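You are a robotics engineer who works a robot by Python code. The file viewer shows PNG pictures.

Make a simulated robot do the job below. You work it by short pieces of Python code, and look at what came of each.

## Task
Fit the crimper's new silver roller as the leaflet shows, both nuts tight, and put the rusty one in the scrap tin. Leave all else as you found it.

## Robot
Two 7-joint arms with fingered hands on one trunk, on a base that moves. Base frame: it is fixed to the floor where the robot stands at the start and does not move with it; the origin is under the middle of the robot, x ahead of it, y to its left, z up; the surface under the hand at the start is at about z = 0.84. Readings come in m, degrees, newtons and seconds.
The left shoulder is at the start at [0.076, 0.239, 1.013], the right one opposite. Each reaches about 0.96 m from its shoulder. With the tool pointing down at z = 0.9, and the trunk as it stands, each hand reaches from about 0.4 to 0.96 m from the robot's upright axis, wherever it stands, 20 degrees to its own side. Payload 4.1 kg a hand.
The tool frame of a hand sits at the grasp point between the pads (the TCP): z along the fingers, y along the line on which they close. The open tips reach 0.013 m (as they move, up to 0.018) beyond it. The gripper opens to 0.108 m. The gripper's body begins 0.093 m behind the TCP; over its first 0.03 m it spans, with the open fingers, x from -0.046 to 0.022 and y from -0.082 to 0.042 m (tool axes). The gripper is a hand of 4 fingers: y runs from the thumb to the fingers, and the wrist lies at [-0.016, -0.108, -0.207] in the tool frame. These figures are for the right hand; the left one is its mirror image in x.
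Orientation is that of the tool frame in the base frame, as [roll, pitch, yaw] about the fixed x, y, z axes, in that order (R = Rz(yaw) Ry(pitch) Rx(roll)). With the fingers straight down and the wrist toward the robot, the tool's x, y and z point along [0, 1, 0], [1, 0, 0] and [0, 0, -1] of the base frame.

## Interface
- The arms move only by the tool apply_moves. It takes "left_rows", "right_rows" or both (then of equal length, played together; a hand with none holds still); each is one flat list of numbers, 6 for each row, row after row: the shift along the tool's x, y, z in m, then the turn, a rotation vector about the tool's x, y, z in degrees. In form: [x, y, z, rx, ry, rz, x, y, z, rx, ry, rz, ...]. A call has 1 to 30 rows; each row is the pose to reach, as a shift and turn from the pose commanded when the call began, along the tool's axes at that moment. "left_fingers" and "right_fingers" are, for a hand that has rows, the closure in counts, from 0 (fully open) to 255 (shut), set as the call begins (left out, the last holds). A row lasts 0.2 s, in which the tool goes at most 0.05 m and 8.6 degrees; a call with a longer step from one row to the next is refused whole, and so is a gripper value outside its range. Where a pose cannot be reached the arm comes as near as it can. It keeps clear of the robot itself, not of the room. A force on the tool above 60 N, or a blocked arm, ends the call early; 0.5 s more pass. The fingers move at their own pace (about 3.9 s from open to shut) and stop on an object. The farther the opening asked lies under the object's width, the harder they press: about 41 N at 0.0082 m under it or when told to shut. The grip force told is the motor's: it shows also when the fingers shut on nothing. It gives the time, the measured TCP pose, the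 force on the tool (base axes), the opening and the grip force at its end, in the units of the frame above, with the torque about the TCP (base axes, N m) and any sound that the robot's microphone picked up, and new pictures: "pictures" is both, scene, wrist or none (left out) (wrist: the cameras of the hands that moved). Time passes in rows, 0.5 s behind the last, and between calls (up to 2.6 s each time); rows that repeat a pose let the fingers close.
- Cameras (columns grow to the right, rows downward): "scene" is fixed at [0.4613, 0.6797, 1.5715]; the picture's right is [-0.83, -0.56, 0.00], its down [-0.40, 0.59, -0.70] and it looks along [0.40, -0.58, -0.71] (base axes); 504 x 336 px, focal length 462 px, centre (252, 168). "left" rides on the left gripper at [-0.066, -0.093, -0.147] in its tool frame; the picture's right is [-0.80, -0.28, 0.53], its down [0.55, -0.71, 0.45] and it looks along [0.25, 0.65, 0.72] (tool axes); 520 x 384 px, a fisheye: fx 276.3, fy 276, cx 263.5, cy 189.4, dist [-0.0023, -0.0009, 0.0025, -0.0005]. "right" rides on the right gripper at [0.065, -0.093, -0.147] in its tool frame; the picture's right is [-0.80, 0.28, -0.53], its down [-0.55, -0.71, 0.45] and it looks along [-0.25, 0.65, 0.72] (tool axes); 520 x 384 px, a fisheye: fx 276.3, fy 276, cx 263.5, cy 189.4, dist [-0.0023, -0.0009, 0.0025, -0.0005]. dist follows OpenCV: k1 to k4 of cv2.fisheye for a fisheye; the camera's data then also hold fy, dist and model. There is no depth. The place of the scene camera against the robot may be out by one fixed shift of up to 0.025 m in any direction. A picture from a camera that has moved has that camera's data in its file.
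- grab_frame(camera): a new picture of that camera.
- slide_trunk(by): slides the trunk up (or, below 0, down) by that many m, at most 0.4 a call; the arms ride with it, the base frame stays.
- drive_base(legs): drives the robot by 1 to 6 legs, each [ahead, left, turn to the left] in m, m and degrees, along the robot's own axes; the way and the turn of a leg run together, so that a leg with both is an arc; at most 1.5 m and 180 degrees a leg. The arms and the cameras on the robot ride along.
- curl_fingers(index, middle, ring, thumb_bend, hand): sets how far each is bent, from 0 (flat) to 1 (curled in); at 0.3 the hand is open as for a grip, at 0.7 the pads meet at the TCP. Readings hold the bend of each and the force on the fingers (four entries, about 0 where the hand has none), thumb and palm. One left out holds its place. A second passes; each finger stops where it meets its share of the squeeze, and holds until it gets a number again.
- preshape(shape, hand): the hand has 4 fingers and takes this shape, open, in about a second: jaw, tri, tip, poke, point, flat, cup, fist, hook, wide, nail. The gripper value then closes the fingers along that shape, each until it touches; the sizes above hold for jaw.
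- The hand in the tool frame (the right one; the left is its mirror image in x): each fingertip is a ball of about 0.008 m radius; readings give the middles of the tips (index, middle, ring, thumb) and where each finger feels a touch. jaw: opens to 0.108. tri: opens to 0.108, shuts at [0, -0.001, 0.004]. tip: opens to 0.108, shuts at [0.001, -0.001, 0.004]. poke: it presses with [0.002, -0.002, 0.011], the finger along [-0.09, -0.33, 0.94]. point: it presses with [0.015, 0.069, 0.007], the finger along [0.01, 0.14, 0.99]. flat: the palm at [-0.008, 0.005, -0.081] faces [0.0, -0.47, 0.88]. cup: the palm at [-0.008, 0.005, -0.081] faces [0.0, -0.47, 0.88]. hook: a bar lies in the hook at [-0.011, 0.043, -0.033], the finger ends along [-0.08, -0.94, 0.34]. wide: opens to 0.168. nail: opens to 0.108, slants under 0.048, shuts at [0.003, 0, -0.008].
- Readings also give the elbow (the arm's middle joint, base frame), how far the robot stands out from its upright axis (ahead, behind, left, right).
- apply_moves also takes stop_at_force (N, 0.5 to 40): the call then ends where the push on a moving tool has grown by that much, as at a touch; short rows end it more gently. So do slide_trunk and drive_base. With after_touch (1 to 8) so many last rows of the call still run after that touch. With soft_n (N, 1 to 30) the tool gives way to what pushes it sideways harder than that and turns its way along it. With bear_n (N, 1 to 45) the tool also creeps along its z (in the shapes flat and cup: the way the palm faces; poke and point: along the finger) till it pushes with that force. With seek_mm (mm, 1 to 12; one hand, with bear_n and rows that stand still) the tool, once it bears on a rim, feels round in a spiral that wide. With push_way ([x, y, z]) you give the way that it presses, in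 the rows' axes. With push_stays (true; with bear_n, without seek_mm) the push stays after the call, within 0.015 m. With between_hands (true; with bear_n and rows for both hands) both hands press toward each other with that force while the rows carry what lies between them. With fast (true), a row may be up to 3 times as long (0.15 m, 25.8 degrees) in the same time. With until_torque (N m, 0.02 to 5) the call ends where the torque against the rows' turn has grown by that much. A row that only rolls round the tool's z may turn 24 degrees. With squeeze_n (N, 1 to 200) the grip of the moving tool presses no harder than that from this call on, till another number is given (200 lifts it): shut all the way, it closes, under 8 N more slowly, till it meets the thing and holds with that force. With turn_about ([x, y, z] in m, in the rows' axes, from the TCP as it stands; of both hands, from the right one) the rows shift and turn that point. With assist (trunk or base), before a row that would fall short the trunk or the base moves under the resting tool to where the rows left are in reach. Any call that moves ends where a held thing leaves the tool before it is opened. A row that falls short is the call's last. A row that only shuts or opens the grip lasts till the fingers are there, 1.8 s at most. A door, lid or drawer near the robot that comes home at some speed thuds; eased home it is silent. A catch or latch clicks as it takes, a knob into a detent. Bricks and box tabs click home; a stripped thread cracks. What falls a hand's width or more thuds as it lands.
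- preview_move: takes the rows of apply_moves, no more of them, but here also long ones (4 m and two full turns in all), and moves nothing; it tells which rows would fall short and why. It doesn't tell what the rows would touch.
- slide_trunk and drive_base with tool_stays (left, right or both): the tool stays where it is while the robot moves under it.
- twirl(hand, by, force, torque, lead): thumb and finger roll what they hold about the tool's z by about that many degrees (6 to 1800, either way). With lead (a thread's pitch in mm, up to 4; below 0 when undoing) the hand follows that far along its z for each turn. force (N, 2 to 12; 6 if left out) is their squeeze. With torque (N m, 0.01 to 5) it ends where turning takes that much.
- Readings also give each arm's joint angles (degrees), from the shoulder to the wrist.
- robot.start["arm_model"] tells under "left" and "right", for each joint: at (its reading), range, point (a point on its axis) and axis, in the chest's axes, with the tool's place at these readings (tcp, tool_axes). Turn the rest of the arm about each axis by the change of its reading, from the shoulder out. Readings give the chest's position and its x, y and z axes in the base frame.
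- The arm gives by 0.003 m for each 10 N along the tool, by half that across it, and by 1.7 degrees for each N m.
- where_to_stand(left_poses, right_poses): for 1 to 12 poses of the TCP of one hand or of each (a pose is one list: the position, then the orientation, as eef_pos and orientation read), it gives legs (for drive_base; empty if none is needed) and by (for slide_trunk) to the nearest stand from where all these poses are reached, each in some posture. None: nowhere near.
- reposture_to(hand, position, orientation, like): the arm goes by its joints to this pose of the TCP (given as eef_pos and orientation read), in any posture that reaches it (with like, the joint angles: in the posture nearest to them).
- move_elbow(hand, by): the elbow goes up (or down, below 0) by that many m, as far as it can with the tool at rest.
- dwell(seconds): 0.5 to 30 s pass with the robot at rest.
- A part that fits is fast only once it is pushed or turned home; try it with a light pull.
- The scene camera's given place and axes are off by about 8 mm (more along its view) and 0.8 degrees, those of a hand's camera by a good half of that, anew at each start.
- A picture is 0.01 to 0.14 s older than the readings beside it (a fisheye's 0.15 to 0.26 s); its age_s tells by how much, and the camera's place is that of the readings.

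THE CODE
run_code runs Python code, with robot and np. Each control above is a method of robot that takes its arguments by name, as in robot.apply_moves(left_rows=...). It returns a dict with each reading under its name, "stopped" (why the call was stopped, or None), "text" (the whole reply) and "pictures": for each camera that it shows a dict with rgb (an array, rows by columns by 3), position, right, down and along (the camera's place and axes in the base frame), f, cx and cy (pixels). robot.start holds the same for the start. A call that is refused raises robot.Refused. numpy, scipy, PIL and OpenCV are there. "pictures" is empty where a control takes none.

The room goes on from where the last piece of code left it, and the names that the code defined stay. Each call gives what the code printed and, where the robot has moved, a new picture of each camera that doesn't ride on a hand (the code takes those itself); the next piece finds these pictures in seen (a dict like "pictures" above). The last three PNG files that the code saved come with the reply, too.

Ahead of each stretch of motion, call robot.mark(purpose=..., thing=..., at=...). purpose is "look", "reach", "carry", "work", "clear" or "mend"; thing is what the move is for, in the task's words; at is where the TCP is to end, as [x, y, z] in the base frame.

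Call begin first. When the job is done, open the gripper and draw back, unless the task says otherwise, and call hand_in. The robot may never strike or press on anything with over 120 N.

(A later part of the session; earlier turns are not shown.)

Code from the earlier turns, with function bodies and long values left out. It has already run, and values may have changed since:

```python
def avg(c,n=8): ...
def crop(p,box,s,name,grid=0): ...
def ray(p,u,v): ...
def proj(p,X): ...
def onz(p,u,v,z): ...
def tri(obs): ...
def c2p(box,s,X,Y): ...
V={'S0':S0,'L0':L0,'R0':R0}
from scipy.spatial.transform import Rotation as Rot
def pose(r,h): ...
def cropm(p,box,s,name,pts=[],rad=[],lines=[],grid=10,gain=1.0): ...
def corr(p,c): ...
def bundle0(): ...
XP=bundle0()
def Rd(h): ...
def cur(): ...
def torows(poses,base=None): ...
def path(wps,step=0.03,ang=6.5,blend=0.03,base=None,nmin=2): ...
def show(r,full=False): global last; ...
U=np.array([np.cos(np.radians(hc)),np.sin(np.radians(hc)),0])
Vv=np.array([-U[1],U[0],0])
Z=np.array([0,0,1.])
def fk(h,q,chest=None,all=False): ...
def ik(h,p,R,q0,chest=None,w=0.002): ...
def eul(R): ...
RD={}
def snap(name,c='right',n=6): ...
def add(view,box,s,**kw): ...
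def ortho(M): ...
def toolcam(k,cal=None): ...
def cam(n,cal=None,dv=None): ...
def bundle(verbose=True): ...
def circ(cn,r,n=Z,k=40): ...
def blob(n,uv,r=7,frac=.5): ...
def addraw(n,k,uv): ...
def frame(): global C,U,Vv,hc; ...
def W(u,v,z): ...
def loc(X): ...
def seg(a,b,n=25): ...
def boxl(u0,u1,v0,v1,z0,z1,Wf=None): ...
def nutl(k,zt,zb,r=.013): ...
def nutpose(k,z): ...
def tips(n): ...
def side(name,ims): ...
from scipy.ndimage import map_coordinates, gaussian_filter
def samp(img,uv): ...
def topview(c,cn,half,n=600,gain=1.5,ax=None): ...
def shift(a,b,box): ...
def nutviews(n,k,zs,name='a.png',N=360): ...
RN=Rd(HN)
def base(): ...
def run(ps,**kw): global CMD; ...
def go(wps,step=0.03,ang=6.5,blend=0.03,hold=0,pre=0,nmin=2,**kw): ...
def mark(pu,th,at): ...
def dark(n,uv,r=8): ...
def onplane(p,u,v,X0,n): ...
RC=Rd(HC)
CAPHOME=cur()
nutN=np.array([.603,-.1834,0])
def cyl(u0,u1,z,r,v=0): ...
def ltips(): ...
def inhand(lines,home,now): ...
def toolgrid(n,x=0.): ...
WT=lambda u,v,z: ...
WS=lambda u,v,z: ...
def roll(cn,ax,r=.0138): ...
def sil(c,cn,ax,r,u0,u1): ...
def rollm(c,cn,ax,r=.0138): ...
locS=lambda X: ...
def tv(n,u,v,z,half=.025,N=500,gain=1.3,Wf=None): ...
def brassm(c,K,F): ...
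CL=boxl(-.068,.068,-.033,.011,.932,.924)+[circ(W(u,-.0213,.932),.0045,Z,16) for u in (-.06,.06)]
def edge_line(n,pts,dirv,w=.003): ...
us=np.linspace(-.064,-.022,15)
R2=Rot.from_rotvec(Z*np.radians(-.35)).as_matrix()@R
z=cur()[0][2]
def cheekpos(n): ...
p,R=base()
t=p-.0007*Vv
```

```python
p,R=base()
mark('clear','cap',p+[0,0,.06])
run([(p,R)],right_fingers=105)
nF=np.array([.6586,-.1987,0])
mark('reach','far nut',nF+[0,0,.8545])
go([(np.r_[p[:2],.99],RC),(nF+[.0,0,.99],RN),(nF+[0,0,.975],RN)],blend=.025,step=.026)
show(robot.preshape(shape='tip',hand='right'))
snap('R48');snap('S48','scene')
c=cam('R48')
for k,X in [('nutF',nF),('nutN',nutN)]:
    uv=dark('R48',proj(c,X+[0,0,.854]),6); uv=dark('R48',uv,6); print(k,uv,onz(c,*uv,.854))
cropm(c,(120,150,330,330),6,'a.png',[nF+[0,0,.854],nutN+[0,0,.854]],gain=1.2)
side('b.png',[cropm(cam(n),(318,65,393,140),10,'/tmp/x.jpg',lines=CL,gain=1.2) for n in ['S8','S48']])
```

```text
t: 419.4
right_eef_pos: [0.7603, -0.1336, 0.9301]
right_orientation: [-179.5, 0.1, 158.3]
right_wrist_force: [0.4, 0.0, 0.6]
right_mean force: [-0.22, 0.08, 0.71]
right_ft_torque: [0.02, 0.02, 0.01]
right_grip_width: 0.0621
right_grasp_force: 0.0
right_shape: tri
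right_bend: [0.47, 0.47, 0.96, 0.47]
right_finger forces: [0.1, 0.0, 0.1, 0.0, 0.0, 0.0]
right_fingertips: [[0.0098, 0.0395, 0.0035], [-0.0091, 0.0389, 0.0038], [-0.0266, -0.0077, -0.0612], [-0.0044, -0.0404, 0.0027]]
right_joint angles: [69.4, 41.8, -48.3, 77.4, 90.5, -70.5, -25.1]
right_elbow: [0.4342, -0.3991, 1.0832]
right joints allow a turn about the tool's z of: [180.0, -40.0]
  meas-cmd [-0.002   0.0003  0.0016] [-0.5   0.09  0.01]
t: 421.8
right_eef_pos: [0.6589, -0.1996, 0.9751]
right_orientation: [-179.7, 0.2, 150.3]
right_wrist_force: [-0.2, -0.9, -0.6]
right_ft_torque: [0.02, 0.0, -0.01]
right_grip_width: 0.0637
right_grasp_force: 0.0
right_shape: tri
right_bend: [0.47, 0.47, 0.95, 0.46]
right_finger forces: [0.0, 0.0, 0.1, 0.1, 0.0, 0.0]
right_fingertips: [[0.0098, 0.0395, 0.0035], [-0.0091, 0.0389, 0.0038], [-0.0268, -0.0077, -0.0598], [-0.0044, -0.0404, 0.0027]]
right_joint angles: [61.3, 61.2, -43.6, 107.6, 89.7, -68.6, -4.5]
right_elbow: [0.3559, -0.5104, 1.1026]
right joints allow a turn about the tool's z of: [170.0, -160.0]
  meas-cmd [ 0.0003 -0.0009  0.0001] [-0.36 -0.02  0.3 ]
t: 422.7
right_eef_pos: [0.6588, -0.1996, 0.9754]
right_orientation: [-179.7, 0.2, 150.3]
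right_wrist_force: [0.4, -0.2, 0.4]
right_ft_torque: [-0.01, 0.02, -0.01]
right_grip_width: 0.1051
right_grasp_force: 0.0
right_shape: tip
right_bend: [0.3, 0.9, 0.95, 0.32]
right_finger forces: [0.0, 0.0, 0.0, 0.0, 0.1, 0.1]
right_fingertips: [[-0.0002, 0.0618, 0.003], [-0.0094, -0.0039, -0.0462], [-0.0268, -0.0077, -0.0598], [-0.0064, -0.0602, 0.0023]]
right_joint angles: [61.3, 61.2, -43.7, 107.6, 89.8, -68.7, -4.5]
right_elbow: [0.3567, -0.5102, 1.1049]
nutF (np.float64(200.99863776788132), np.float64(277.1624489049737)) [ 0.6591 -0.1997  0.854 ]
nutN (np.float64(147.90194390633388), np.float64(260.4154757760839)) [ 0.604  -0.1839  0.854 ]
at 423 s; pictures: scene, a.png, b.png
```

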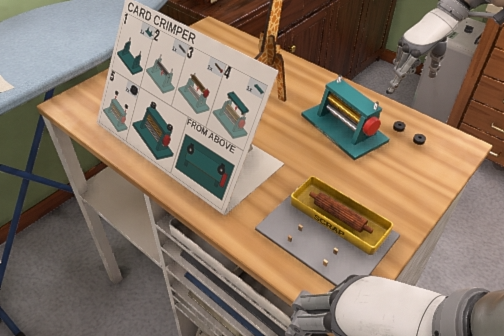

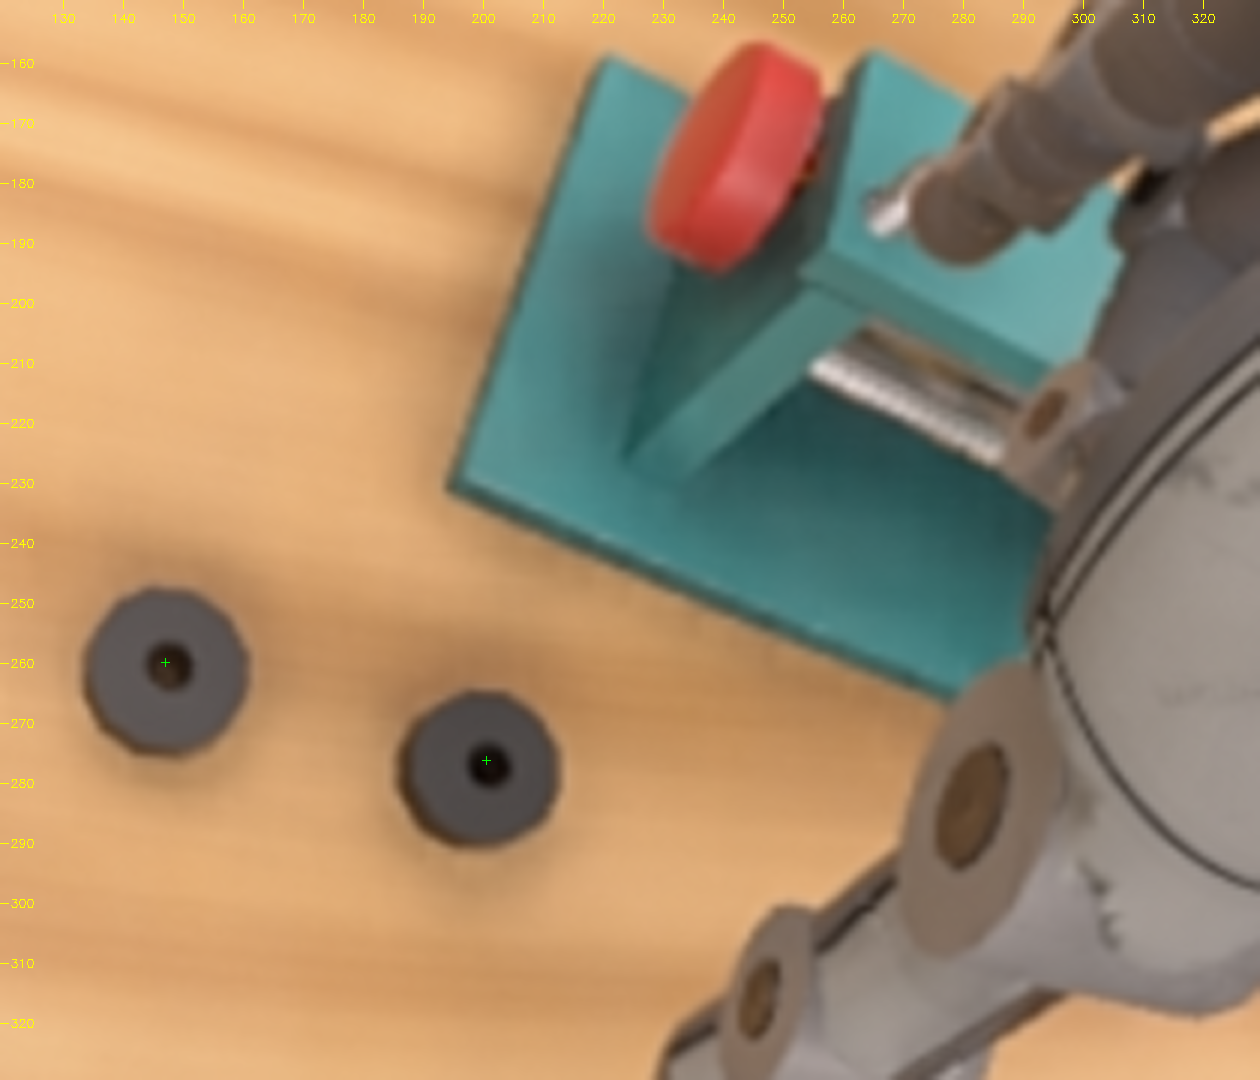

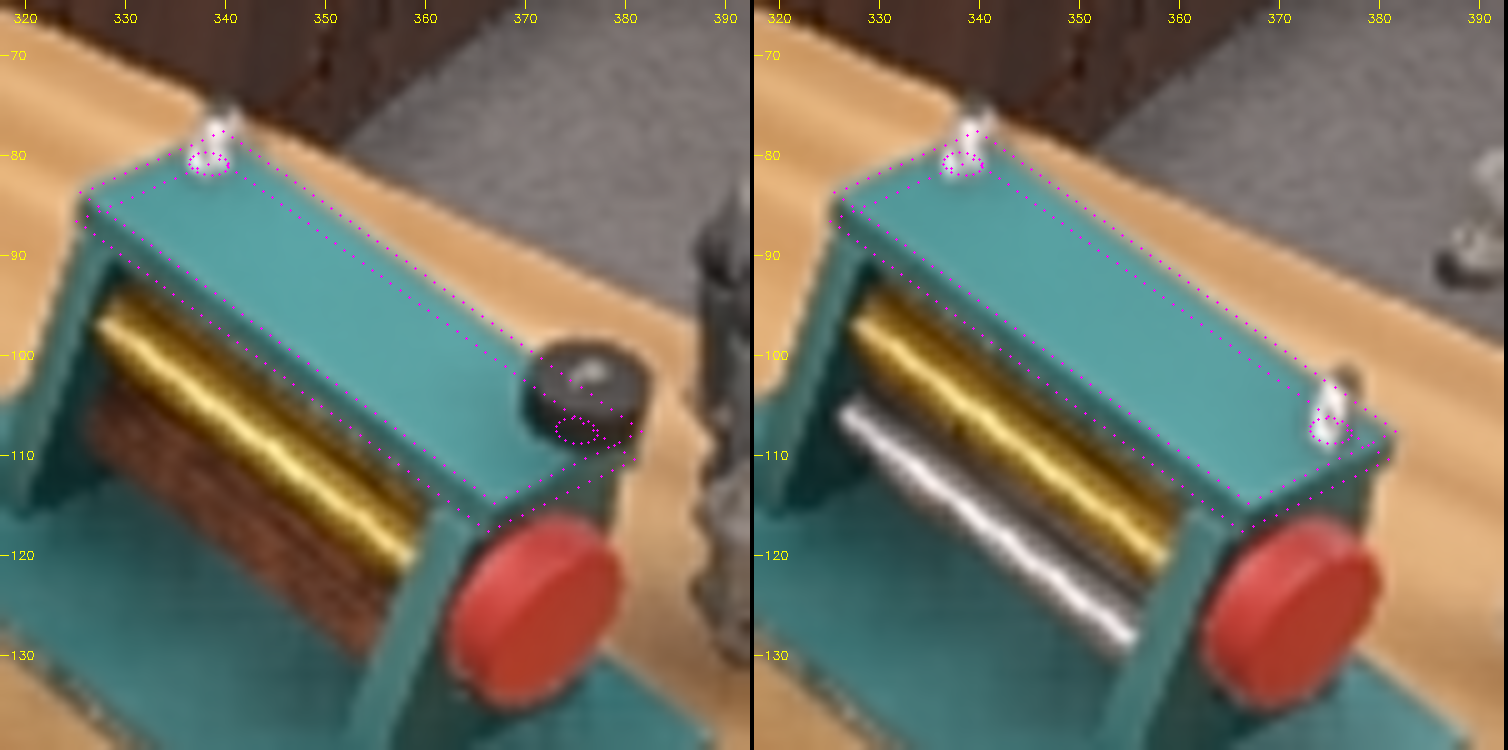

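```python
nF=np.array([.6588,-.1990,0]); ng=nF+[0,0,.8543]+RN@np.array([.0005,.0006,0])
p,R=base(); away=-RN[:,1]
zs=[.974,.972,.969,.964,.956,.945,.930,.913,.896,.881,.870,.863,.860,.860]
aw=[1,3,6,8,9,9,8,6,4,2,1,0,0,0]
run([(np.r_[ng[:2],z]+away*a*.001,RN) for z,a in zip(zs,aw)],right_fingers=155)
snap('R49'); c=cam('R49'); uv=dark('R49',proj(c,nF+[0,0,.854])); uv=dark('R49',uv); X=onz(c,*uv,.854); print(uv,X,cur()[1].T@(X-cur()[0]))
cropm(c,(215,195,305,305),7,'a.png',[nF+[0,0,.854]],gain=1.3);
```

```text
t: 425.8
right_eef_pos: [0.6583, -0.1985, 0.8606]
right_orientation: [-179.7, 0.2, 150.3]
right_wrist_force: [-0.6, -0.3, -0.7]
right_ft_torque: [0.01, 0.03, 0.02]
right_grip_width: 0.0444
right_grasp_force: 0.0
right_shape: tip
right_bend: [0.54, 0.93, 0.95, 0.53]
right_finger forces: [0.0, 0.0, 0.1, 0.0, 0.0, 0.0]
right_fingertips: [[-0.0006, 0.0295, 0.0034], [-0.0089, -0.0033, -0.0509], [-0.0268, -0.0077, -0.0598], [-0.0017, -0.0297, 0.0029]]
right_joint angles: [51.7, 57.4, -47.8, 106.4, 80.5, -60.6, -7.6]
right_elbow: [0.3403, -0.5075, 1.042]
right joints allow a turn about the tool's z of: [160.0, -170.0]
  meas-cmd [-0.0004 -0.0003  0.0006] [-0.36 -0.02  0.3 ]
(np.float64(261.9385747572552), np.float64(247.78183396791445)) [ 0.66  -0.199  0.854] [-0.0017  0.0004  0.0066]
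at 426 s; pictures: scene, a.png
```

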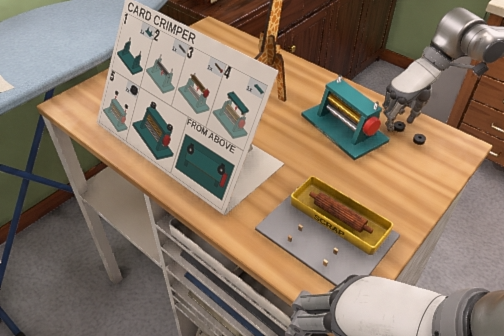

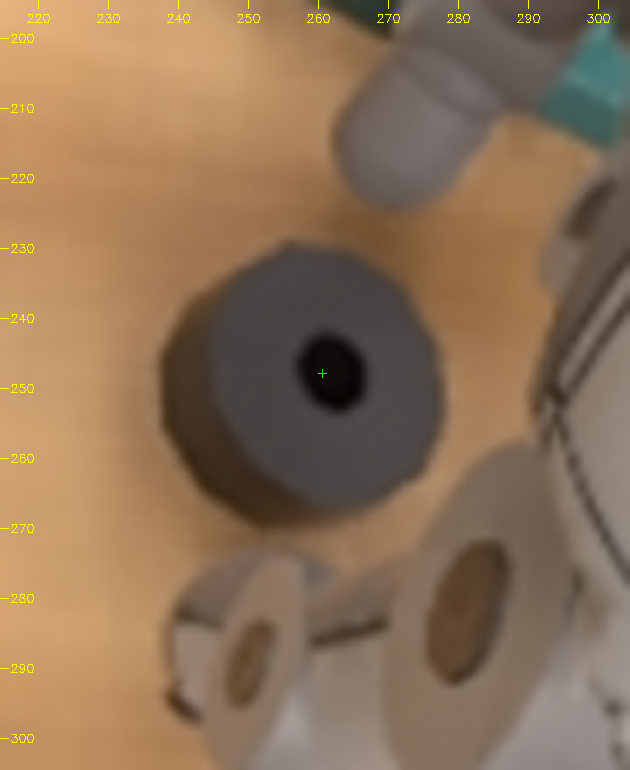

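```python
def nut_in_tool(n,z,guess=(263.5,245)):
    uv=dark(n,guess); uv=dark(n,uv); return uv,onplane(toolcam('R'),*uv,np.array([0,0,z]),Z)
for n in ['R7','R11','R12','R13']: print(n,nut_in_tool(n,0))
p,R=base(); t=p+R@np.array([-.0018,.0011,.006])
run([(t,R),(t,R)],right_fingers=170)
snap('R50'); print(nut_in_tool('R50',cur()[0][2]-.854))
if abs(cur()[0][2]-.8545)<.0012:
    run([(t,R)]*3,right_fingers=255,squeeze_n=8)
    snap('R51'); print(nut_in_tool('R51',cur()[0][2]-.854))
    side('a.png',[cropm(cam(n),(225,205,305,295),8,'/tmp/x.jpg',gain=1.4) for n in ['R12','R51']])
```

```text
R7 ((np.float64(263.8892601151942), np.float64(246.17344172830042)), array([ 0.0003, -0.0017,  0.    ]))
R11 ((np.float64(263.53376623178946), np.float64(244.761816898148)), array([ 0.0009, -0.0009,  0.    ]))
R12 ((np.float64(263.580192091985), np.float64(244.72354114580432)), array([ 0.0009, -0.0009,  0.    ]))
R13 ((np.float64(264.0850831059813), np.float64(244.4896246220866)), array([ 0.0006, -0.0005,  0.    ]))
t: 426.7
right_eef_pos: [0.6598, -0.1984, 0.8544]
right_orientation: [-179.7, 0.2, 150.3]
right_wrist_force: [0.5, -1.1, -0.6]
right_ft_torque: [0.02, 0.05, -0.01]
right_grip_width: 0.0332
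right_grasp_force: 0.1
right_shape: tip
right_bend: [0.57, 0.93, 0.95, 0.57]
right_finger forces: [0.0, 0.1, 0.0, 0.0, 0.1, 0.0]
right_fingertips: [[0.0002, 0.0246, 0.0045], [-0.0099, -0.0044, -0.0507], [-0.0274, -0.0062, -0.0604], [-0.0017, -0.0248, 0.0033]]
right_joint angles: [51.4, 57.0, -48.0, 105.9, 80.3, -60.2, -8.0]
right_elbow: [0.3414, -0.5073, 1.036]
right joints allow a turn about the tool's z of: [160.0, -170.0]
  meas-cmd [-0.001  -0.0002  0.0004] [-0.36 -0.02  0.3 ]
((np.float64(264.2383914493252), np.float64(245.27554763046686)), array([ 0.0001, -0.0007,  0.0004]))
t: 428.4
right_eef_pos: [0.6599, -0.1985, 0.8543]
right_orientation: [-179.7, 0.2, 150.3]
right_wrist_force: [0.0, -0.1, -0.1]
right_mean force: [0.14, -0.03, 0.09]
right_ft_torque: [-0.01, 0.02, -0.04]
right_grip_width: 0.0233
right_grasp_force: 8.0
right_shape: tip
right_bend: [0.62, 0.99, 1.0, 0.61]
right_finger forces: [7.1, 0.1, 0.1, 0.0, 7.3, 0.0]
right_fingertips: [[0.0012, 0.0184, 0.0042], [-0.0092, -0.0033, -0.0597], [-0.0271, -0.0057, -0.0692], [-0.0013, -0.0201, 0.0034]]
right_touch: [[0.0013, 0.0136, 0.0039], -, -, [-0.0011, -0.0147, 0.0027]]
right_joint angles: [51.4, 57.1, -48.0, 105.9, 80.2, -60.2, -8.0]
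right_elbow: [0.3414, -0.5073, 1.036]
right joints allow a turn about the tool's z of: [160.0, -170.0]
  meas-cmd [-0.0009 -0.0003  0.0003] [-0.36 -0.02  0.3 ]
((np.float64(263.75398573146754), np.float64(245.42304112125137)), array([ 0.0004, -0.0011,  0.0003]))
at 428 s; pictures: scene, a.png
```

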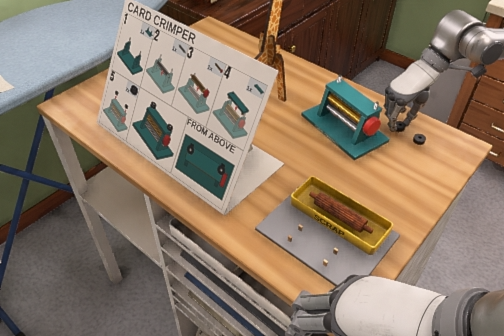

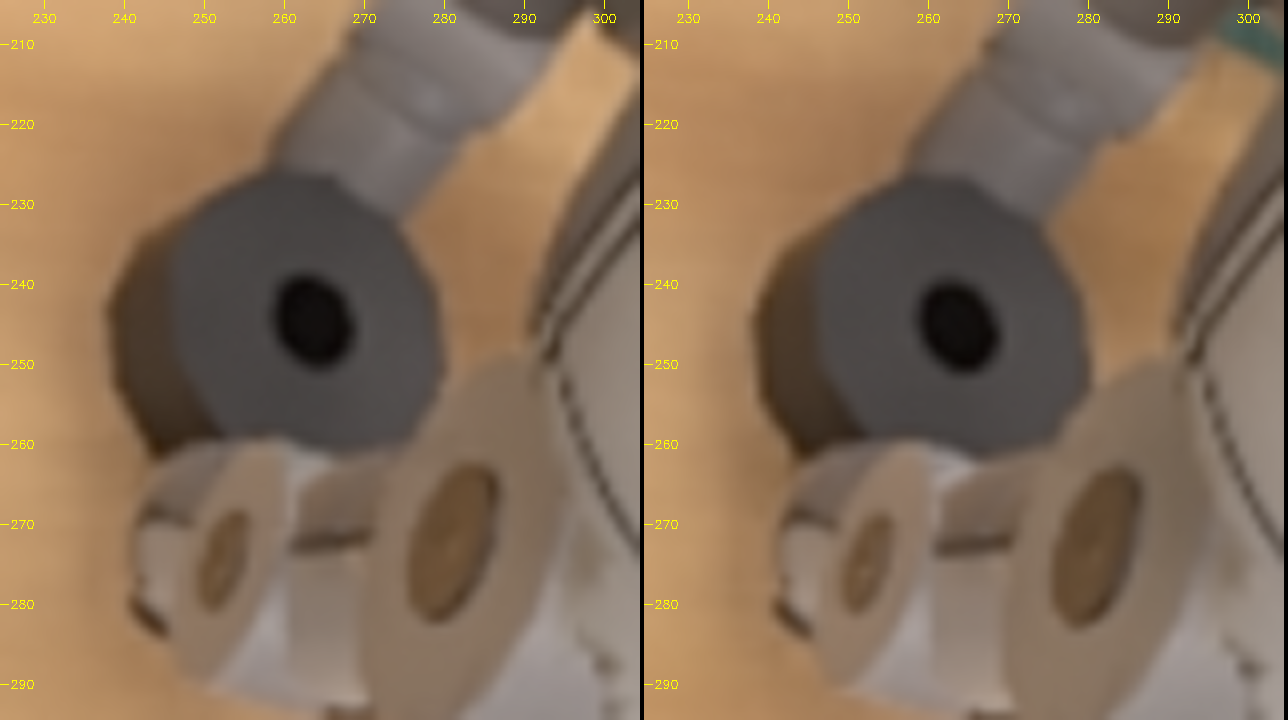

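```python
off=np.array([.0004,-.0011,0])
sF=np.r_[XP['studF'][:2],0]+[.0003,-.0006,0]; tF=sF-RN@off; print(tF)
mark('carry','far nut',tF+[0,0,.952])
p,R=base()
go([(p+[0,0,.025],R),(np.r_[p[:2],.985],R),(tF+[-.03,-.006,.992],R),(tF+[0,0,.99],R),(tF+[0,0,.972],R)],blend=.03,step=.026,hold=2)
snap('R52');snap('S52','scene'); z=cur()[0][2]; print(loc(cur()[0]),nut_in_tool('R52',.0003))
side('a.png',[cropm(cam(n),(215,205,305,300),8,'/tmp/x.jpg',lines=[circ(np.r_[XP['studF'][:2],zz],.004,Z,20) for zz in (.932,.946)],gain=1.4) for n in ['R7','R52']])
side('b.png',[tv('R52',.06,-.02,z),tv('R52',.06,-.012,.932,.03),tv('R6',.06,-.012,.932,.03)])
side('c.png',[tv('R6',.06,-.02,.948),tv('R52',-.06,-.02,.948),tv('R6',-.06,-.02,.948)])
```

```text
[ 0.8159 -0.1678  0.    ]
t: 431.7
right_eef_pos: [0.8157, -0.1668, 0.9732]
right_orientation: [-179.7, 0.2, 150.3]
right_wrist_force: [-0.5, 0.0, 0.3]
right_mean force: [-0.32, 0.19, -0.65]
right_ft_torque: [0.01, 0.02, 0.01]
right_grip_width: 0.0238
right_grasp_force: 7.8
right_shape: tip
right_bend: [0.62, 1.0, 1.0, 0.6]
right_finger forces: [7.4, 0.0, 0.0, 0.1, 7.3, 0.0]
right_fingertips: [[0.0012, 0.0184, 0.0042], [-0.0089, -0.0028, -0.063], [-0.0272, -0.0054, -0.0712], [-0.0013, -0.0201, 0.0034]]
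right_touch: [[0.0014, 0.0136, 0.0041], -, -, [-0.0011, -0.0138, 0.0027]]
right_joint angles: [76.1, 39.2, -47.0, 62.0, 90.2, -72.9, -27.0]
right_elbow: [0.45, -0.3707, 1.1188]
right joints allow a turn about the tool's z of: [140.0, -20.0]
  meas-cmd [-0.0002  0.001   0.0012] [-0.36 -0.02  0.3 ]
[ 0.06   -0.0196  0.9732] ((np.float64(263.97188256542313), np.float64(245.33357933114655)), array([ 0.0003, -0.001 ,  0.0003]))
at 432 s; pictures: scene, a.png, b.png, c.png
```

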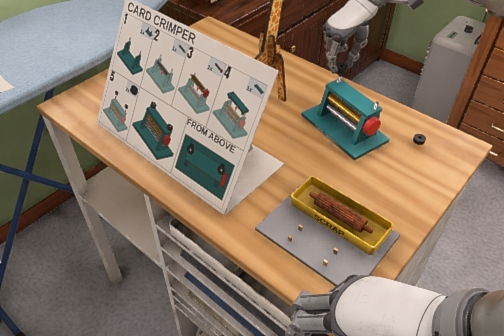

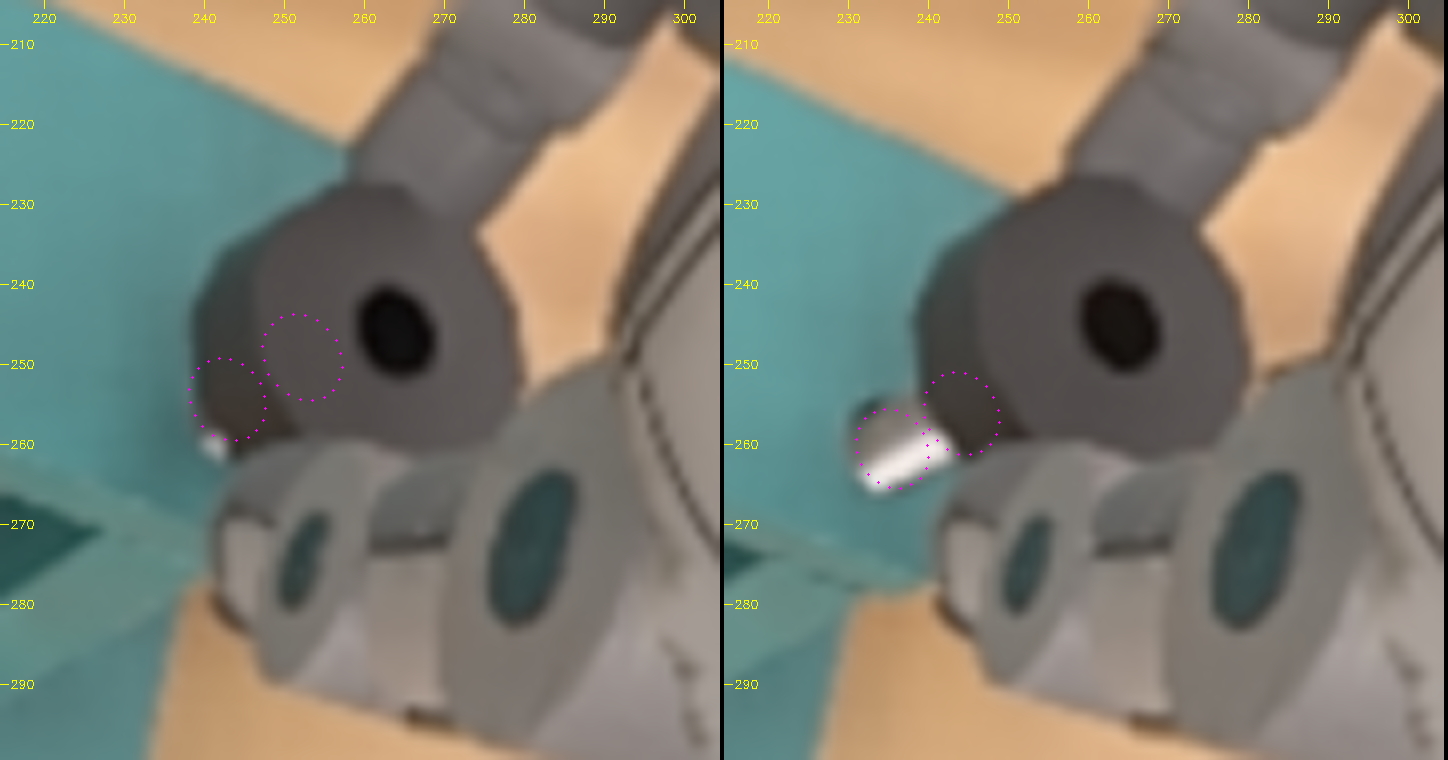

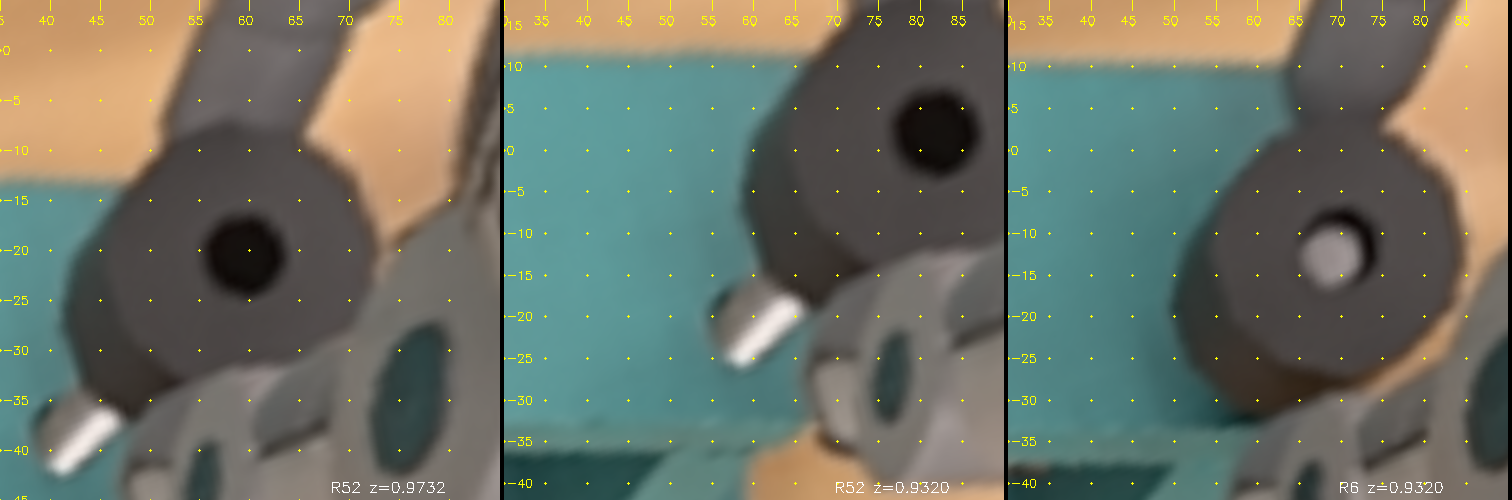

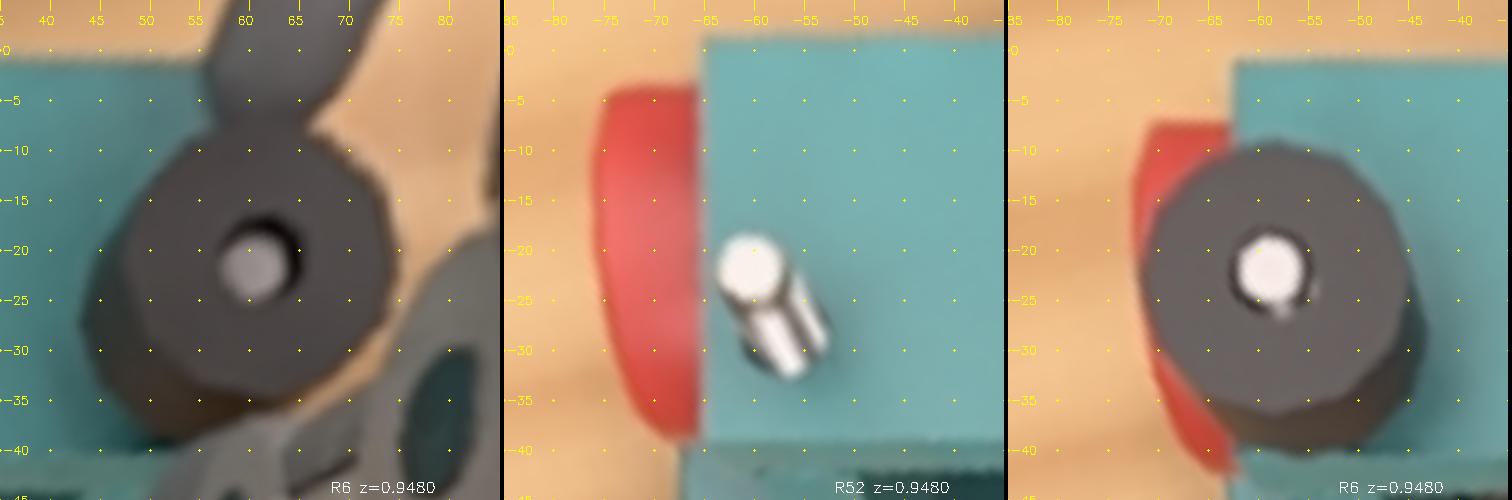

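```python
p,R=base(); t=p-.0002*U-.0009*Vv
run([(np.r_[t[:2],z],R) for z in [.969,.966,.9635,.9615,.9595,.9575,.9555,.9535,.952,.951,.950,.950]],stop_at_force=5)
snap('R53');snap('S53','scene'); z=cur()[0][2]; print(loc(cur()[0]))
side('a.png',[cropm(cam('R53'),(215,205,305,300),8,'/tmp/x.jpg',gain=1.4),cropm(cam('S53'),(310,45,370,105),12,'/tmp/x.jpg',gain=1.4)])
side('b.png',[tv('R53',.06,-.02,z),tv('R53',.06,-.02,.948),tv('R53',-.06,-.02,.948)])
```

```text
t: 434.3
right_eef_pos: [0.8154, -0.1679, 0.95]
right_orientation: [-179.8, 0.2, 150.3]
right_wrist_force: [1.4, 0.3, 2.0]
right_ft_torque: [0.02, 0.0, 0.01]
right_grip_width: 0.0239
right_grasp_force: 8.4
right_shape: tip
right_bend: [0.61, 1.0, 1.0, 0.6]
right_finger forces: [7.9, 0.0, 0.1, 0.1, 6.8, 0.0]
right_fingertips: [[-0.0006, 0.0189, 0.0037], [-0.0089, -0.0028, -0.063], [-0.0272, -0.0054, -0.0712], [-0.0011, -0.0198, 0.0024]]
right_touch: [[0.0015, 0.0137, 0.0034], -, -, [-0.0009, -0.0128, 0.0012]]
right_joint angles: [74.1, 38.9, -47.1, 62.6, 89.3, -71.3, -27.4]
right_elbow: [0.4473, -0.373, 1.1076]
right joints allow a turn about the tool's z of: [150.0, -20.0]
  meas-cmd [-0.      0.0007  0.    ] [-0.27 -0.07  0.3 ]
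[ 0.0601 -0.0208  0.95  ]
at 434 s; pictures: scene, a.png, b.png
```

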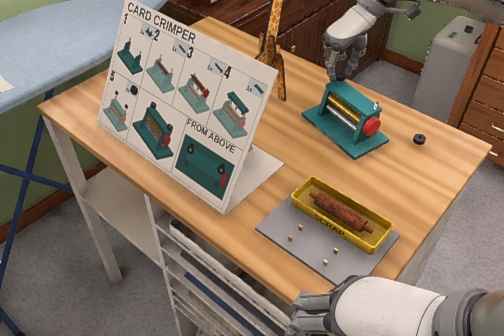

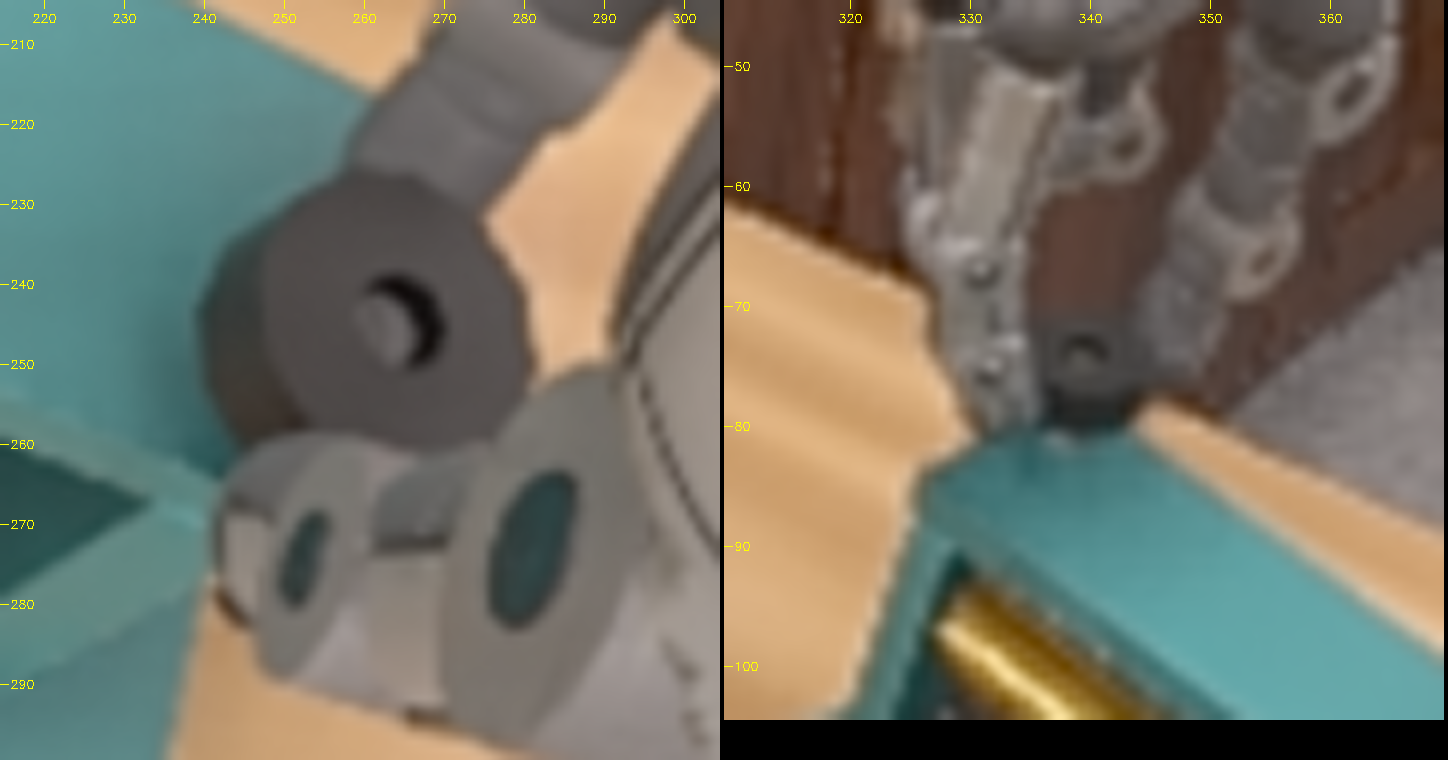

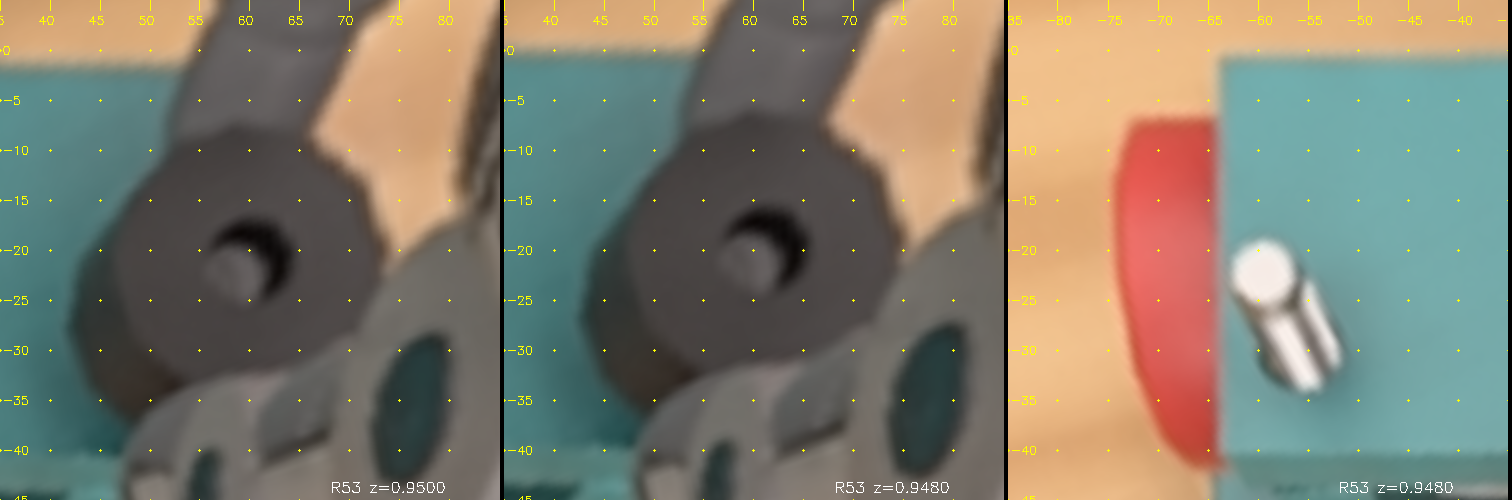

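```python
mark('work','far nut',tF+[0,0,.947])
r=show(robot.twirl(hand='right',by=1440,force=8,torque=0.12,lead=1.0)); CMD=None
snap('R54');snap('S54','scene'); z=cur()[0][2]; print(loc(cur()[0]))
side('a.png',[cropm(cam('R54'),(215,205,305,300),8,'/tmp/x.jpg',gain=1.4),cropm(cam('S54'),(310,45,370,105),12,'/tmp/x.jpg',gain=1.4)])
side('b.png',[tv('R54',.06,-.02,.948),tv('R5',.06,-.02,.948),tv('R3',.06,-.02,.948)])
```

```text
t: 497.5
right_eef_pos: [0.8161, -0.1678, 0.9479]
right_orientation: [-179.4, 0.1, 20.0]
right_wrist_force: [0.6, 0.3, 0.3]
right_mean force: [-0.41, -0.37, -0.13]
right_ft_torque: [-0.02, -0.03, 0.02]
right_grip_width: 0.0519
right_grasp_force: 0.0
right_shape: tip
right_bend: [0.5, 0.93, 0.95, 0.5]
right_finger forces: [0.1, 0.1, 0.0, 0.0, 0.0, 0.0]
right_fingertips: [[0.0004, 0.0337, 0.0052], [-0.0092, -0.0045, -0.0518], [-0.0267, -0.0073, -0.0597], [-0.0035, -0.0354, 0.0031]]
right_joint angles: [73.9, 8.1, -25.9, 44.8, 2.5, -110.9, 90.4]
right_elbow: [0.4606, -0.1855, 1.0497]
fingers rolled: 790.0
strokes: 9
[ 0.0607 -0.0204  0.9479]
at 498 s; pictures: scene, a.png, b.png
```

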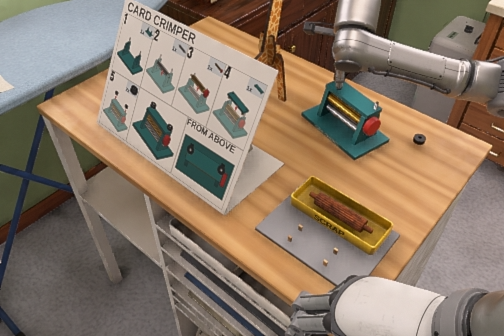

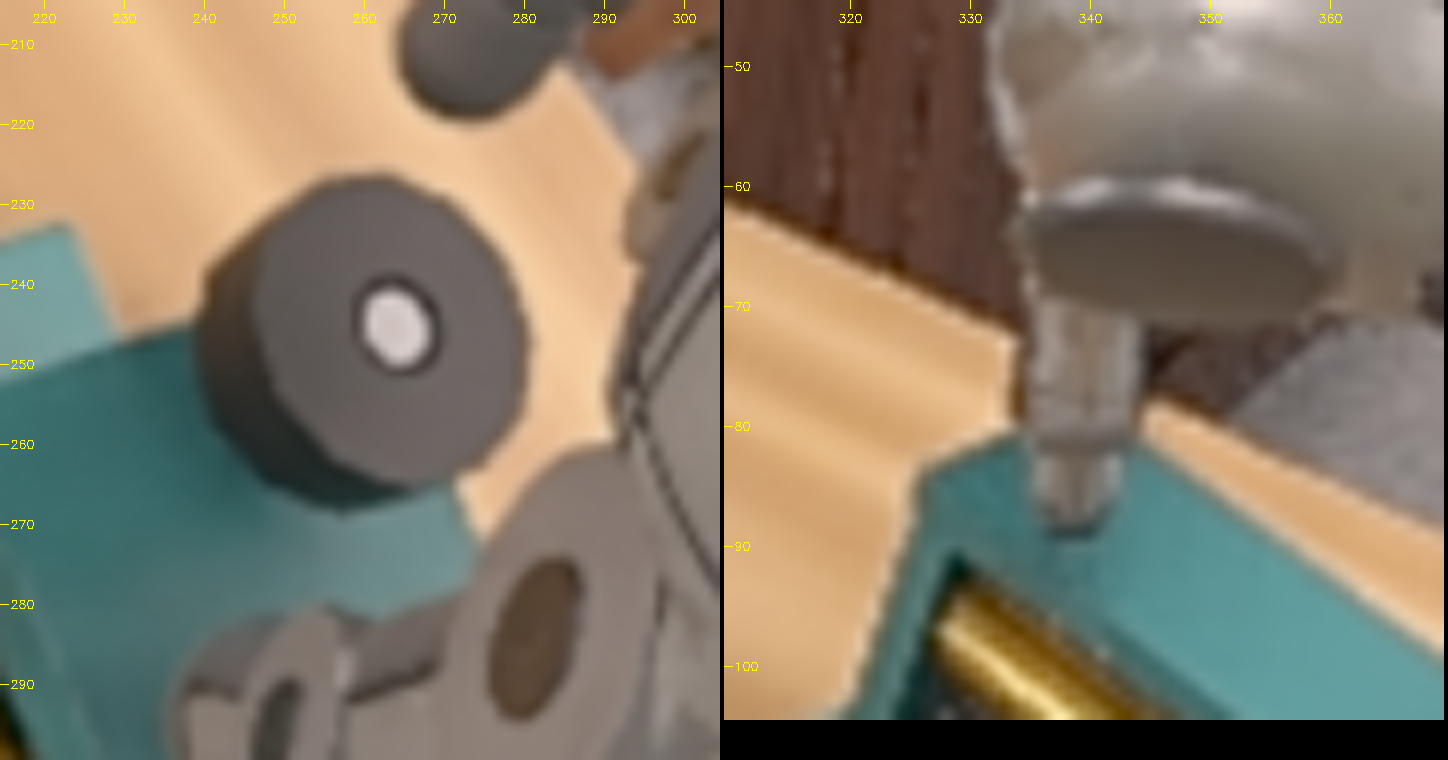

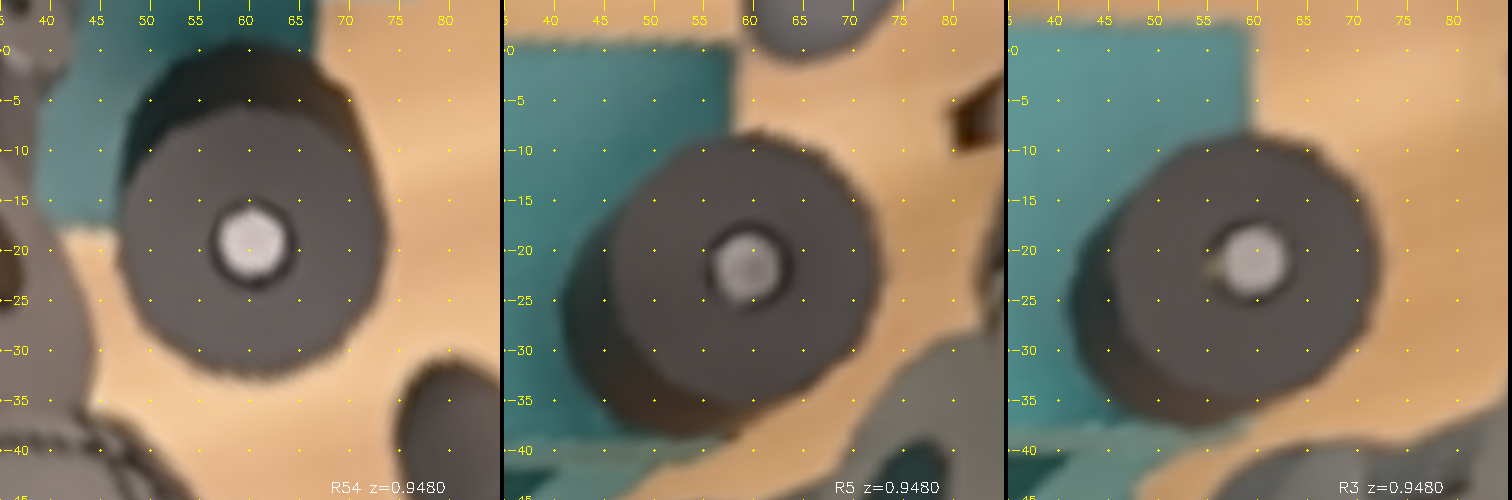

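```python
r=show(robot.twirl(hand='right',by=720,force=10,torque=0.2,lead=0.6)); CMD=None
snap('R55');snap('S55','scene'); z=cur()[0][2]; print(loc(cur()[0]))
side('a.png',[cropm(cam(n),(225,210,300,290),9,'/tmp/x.jpg',gain=1.4) for n in ['R55','R4']])
side('b.png',[tv('R55',.06,-.02,.948),tv('R54',.06,-.02,.948),tv('R3',.06,-.02,.948)])
```

```text
t: 579.1
right_eef_pos: [0.8175, -0.169, 0.9453]
right_orientation: [-178.7, -1.7, 104.9]
right_wrist_force: [-0.2, -0.4, -0.7]
right_mean force: [0.5, 0.66, 0.06]
right_ft_torque: [-0.01, 0.02, 0.04]
right_grip_width: 0.0524
right_grasp_force: 0.0
right_shape: tip
right_bend: [0.51, 0.93, 0.95, 0.51]
right_finger forces: [0.1, 0.0, 0.0, 0.0, 0.0, 0.0]
right_fingertips: [[-0.0009, 0.0335, 0.0045], [-0.0097, -0.0039, -0.0508], [-0.0274, -0.008, -0.0608], [-0.0024, -0.0337, 0.0027]]
right_joint angles: [59.3, 16.6, -10.9, 74.5, 27.1, -90.7, 11.5]
right_elbow: [0.4334, -0.2744, 0.9751]
fingers rolled: 570.0
strokes: 10
stopped: the twist at the wrist rose to the torque asked for
[ 0.0625 -0.021   0.9453]
at 579 s; pictures: scene, a.png, b.png
```

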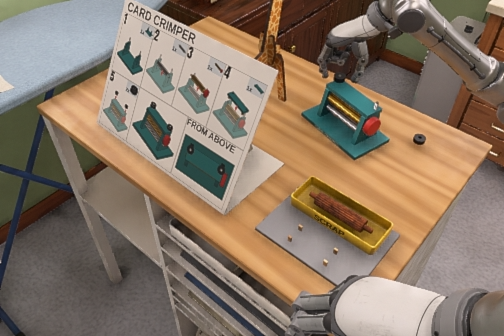

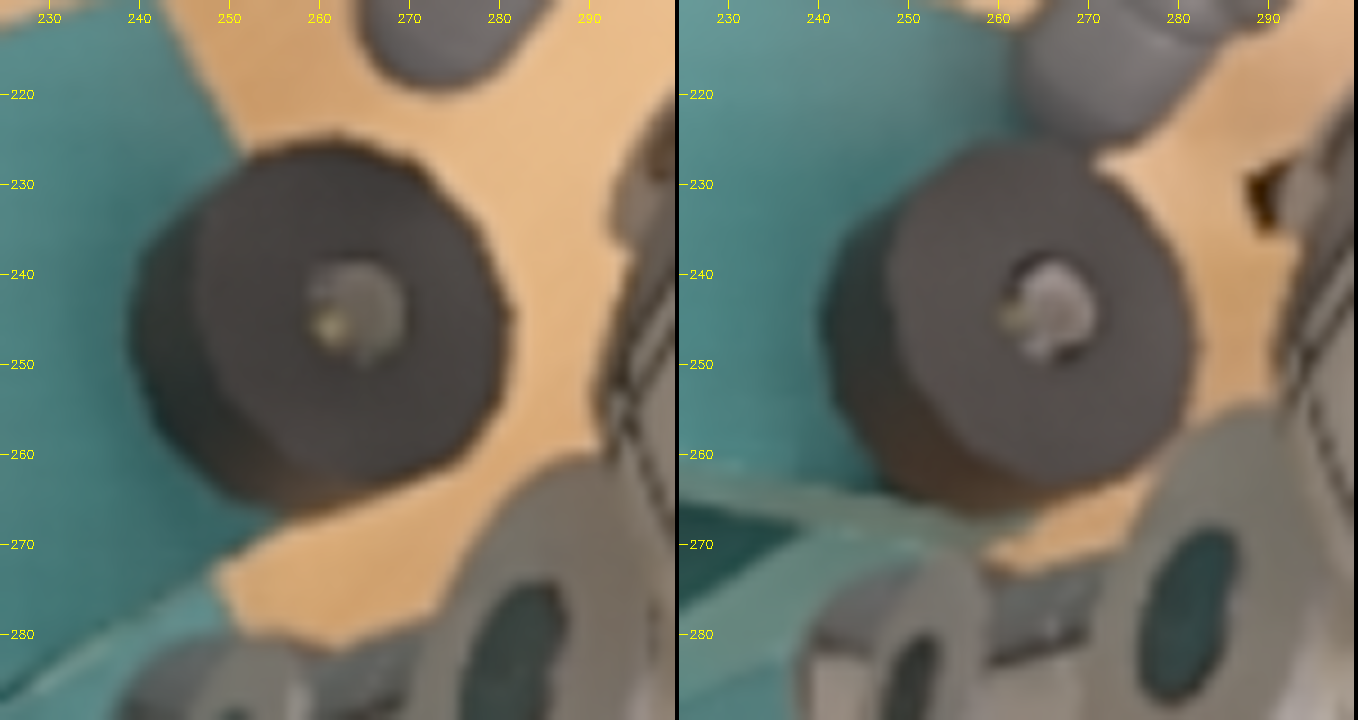

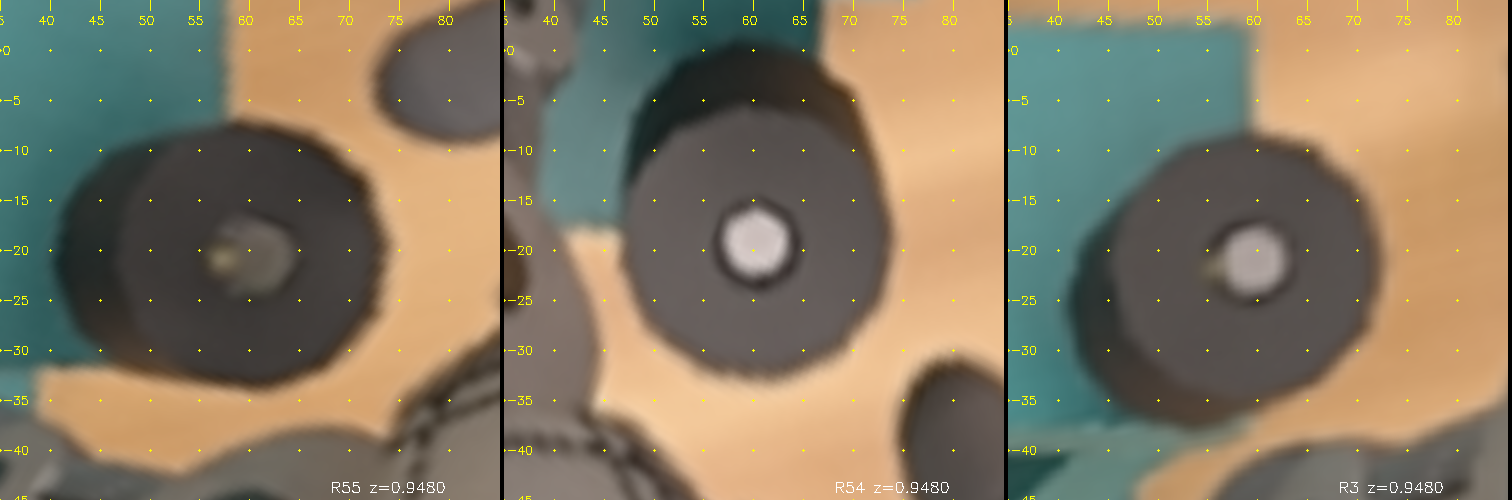

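```python
nN=np.array([.6037,-.1835,0]); ng=nN-RN@off+[0,0,.8543]
p,R=cur()
wps=[(p+[0,0,.05],R),(ng*[1,1,0]+[.03,0,.985],Rd(55)),(ng*[1,1,0]+[0,0,.93],RN),(ng+[0,0,.008],RN)]
ps=path(wps,.028,6.5,.025,base=base())
print(robot.preview_move(right_rows=torows(ps,base()))['text'])
mark('reach','near nut',ng)
go(wps,step=.028,blend=.025,hold=1,right_fingers=150)
snap('R56');snap('S56','scene'); z=cur()[0][2]
g=proj(cam('R56'),nN+[0,0,.854]); uv,Xt=nut_in_tool('R56',z-.854,g); print(g,uv,Xt)
cropm(cam('R56'),(215,195,305,305),7,'a.png',[nN+[0,0,.854]],gain=1.3)
side('b.png',[cropm(cam(n),(322,62,358,98),20,'/tmp/x.jpg',lines=nutl('studF',.9467,.936),gain=1.4) for n in ['S0','S56']])
print(shift(V['S2']['rgb'],V['S56']['rgb'],(333,78,345,85)),shift(V['S2']['rgb'],V['S56']['rgb'],(345,145,375,162)))
```

```text
every row is in reach
right fingertips at the last pose, as now bent (base frame): [[0.621, -0.154, 0.858], [0.611, -0.192, 0.912], [0.623, -0.203, 0.921], [0.59, -0.214, 0.858]]
t: 583.1
right_eef_pos: [0.6057, -0.1823, 0.8605]
right_orientation: [179.8, 0.1, 150.4]
right_wrist_force: [0.0, 0.5, -0.1]
right_ft_torque: [-0.03, 0.0, -0.03]
right_grip_width: 0.0458
right_grasp_force: 0.0
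right_shape: tip
right_bend: [0.53, 0.93, 0.95, 0.53]
right_finger forces: [0.0, 0.0, 0.0, 0.0, 0.0, 0.0]
right_fingertips: [[0.0, 0.0308, 0.0043], [-0.0097, -0.0039, -0.0508], [-0.0274, -0.008, -0.0608], [-0.0032, -0.0311, 0.0027]]
right_joint angles: [33.1, 35.4, -16.5, 116.2, 63.4, -90.8, -10.3]
right_elbow: [0.3103, -0.4286, 0.8889]
right joints allow a turn about the tool's z of: [80.0, -180.0]
  meas-cmd [ 0.0011  0.0004 -0.0018] [ 0.12 -0.19  0.4 ]
[257.6167 248.6798] (np.float64(257.65554353371147), np.float64(247.29454998818298)) [ 0.0015 -0.0011  0.0065]
[ 0.0716 -0.072   0.956 ] [ 0.1258 -0.0321  1.0115]
at 583 s; pictures: scene, a.png, b.png
```

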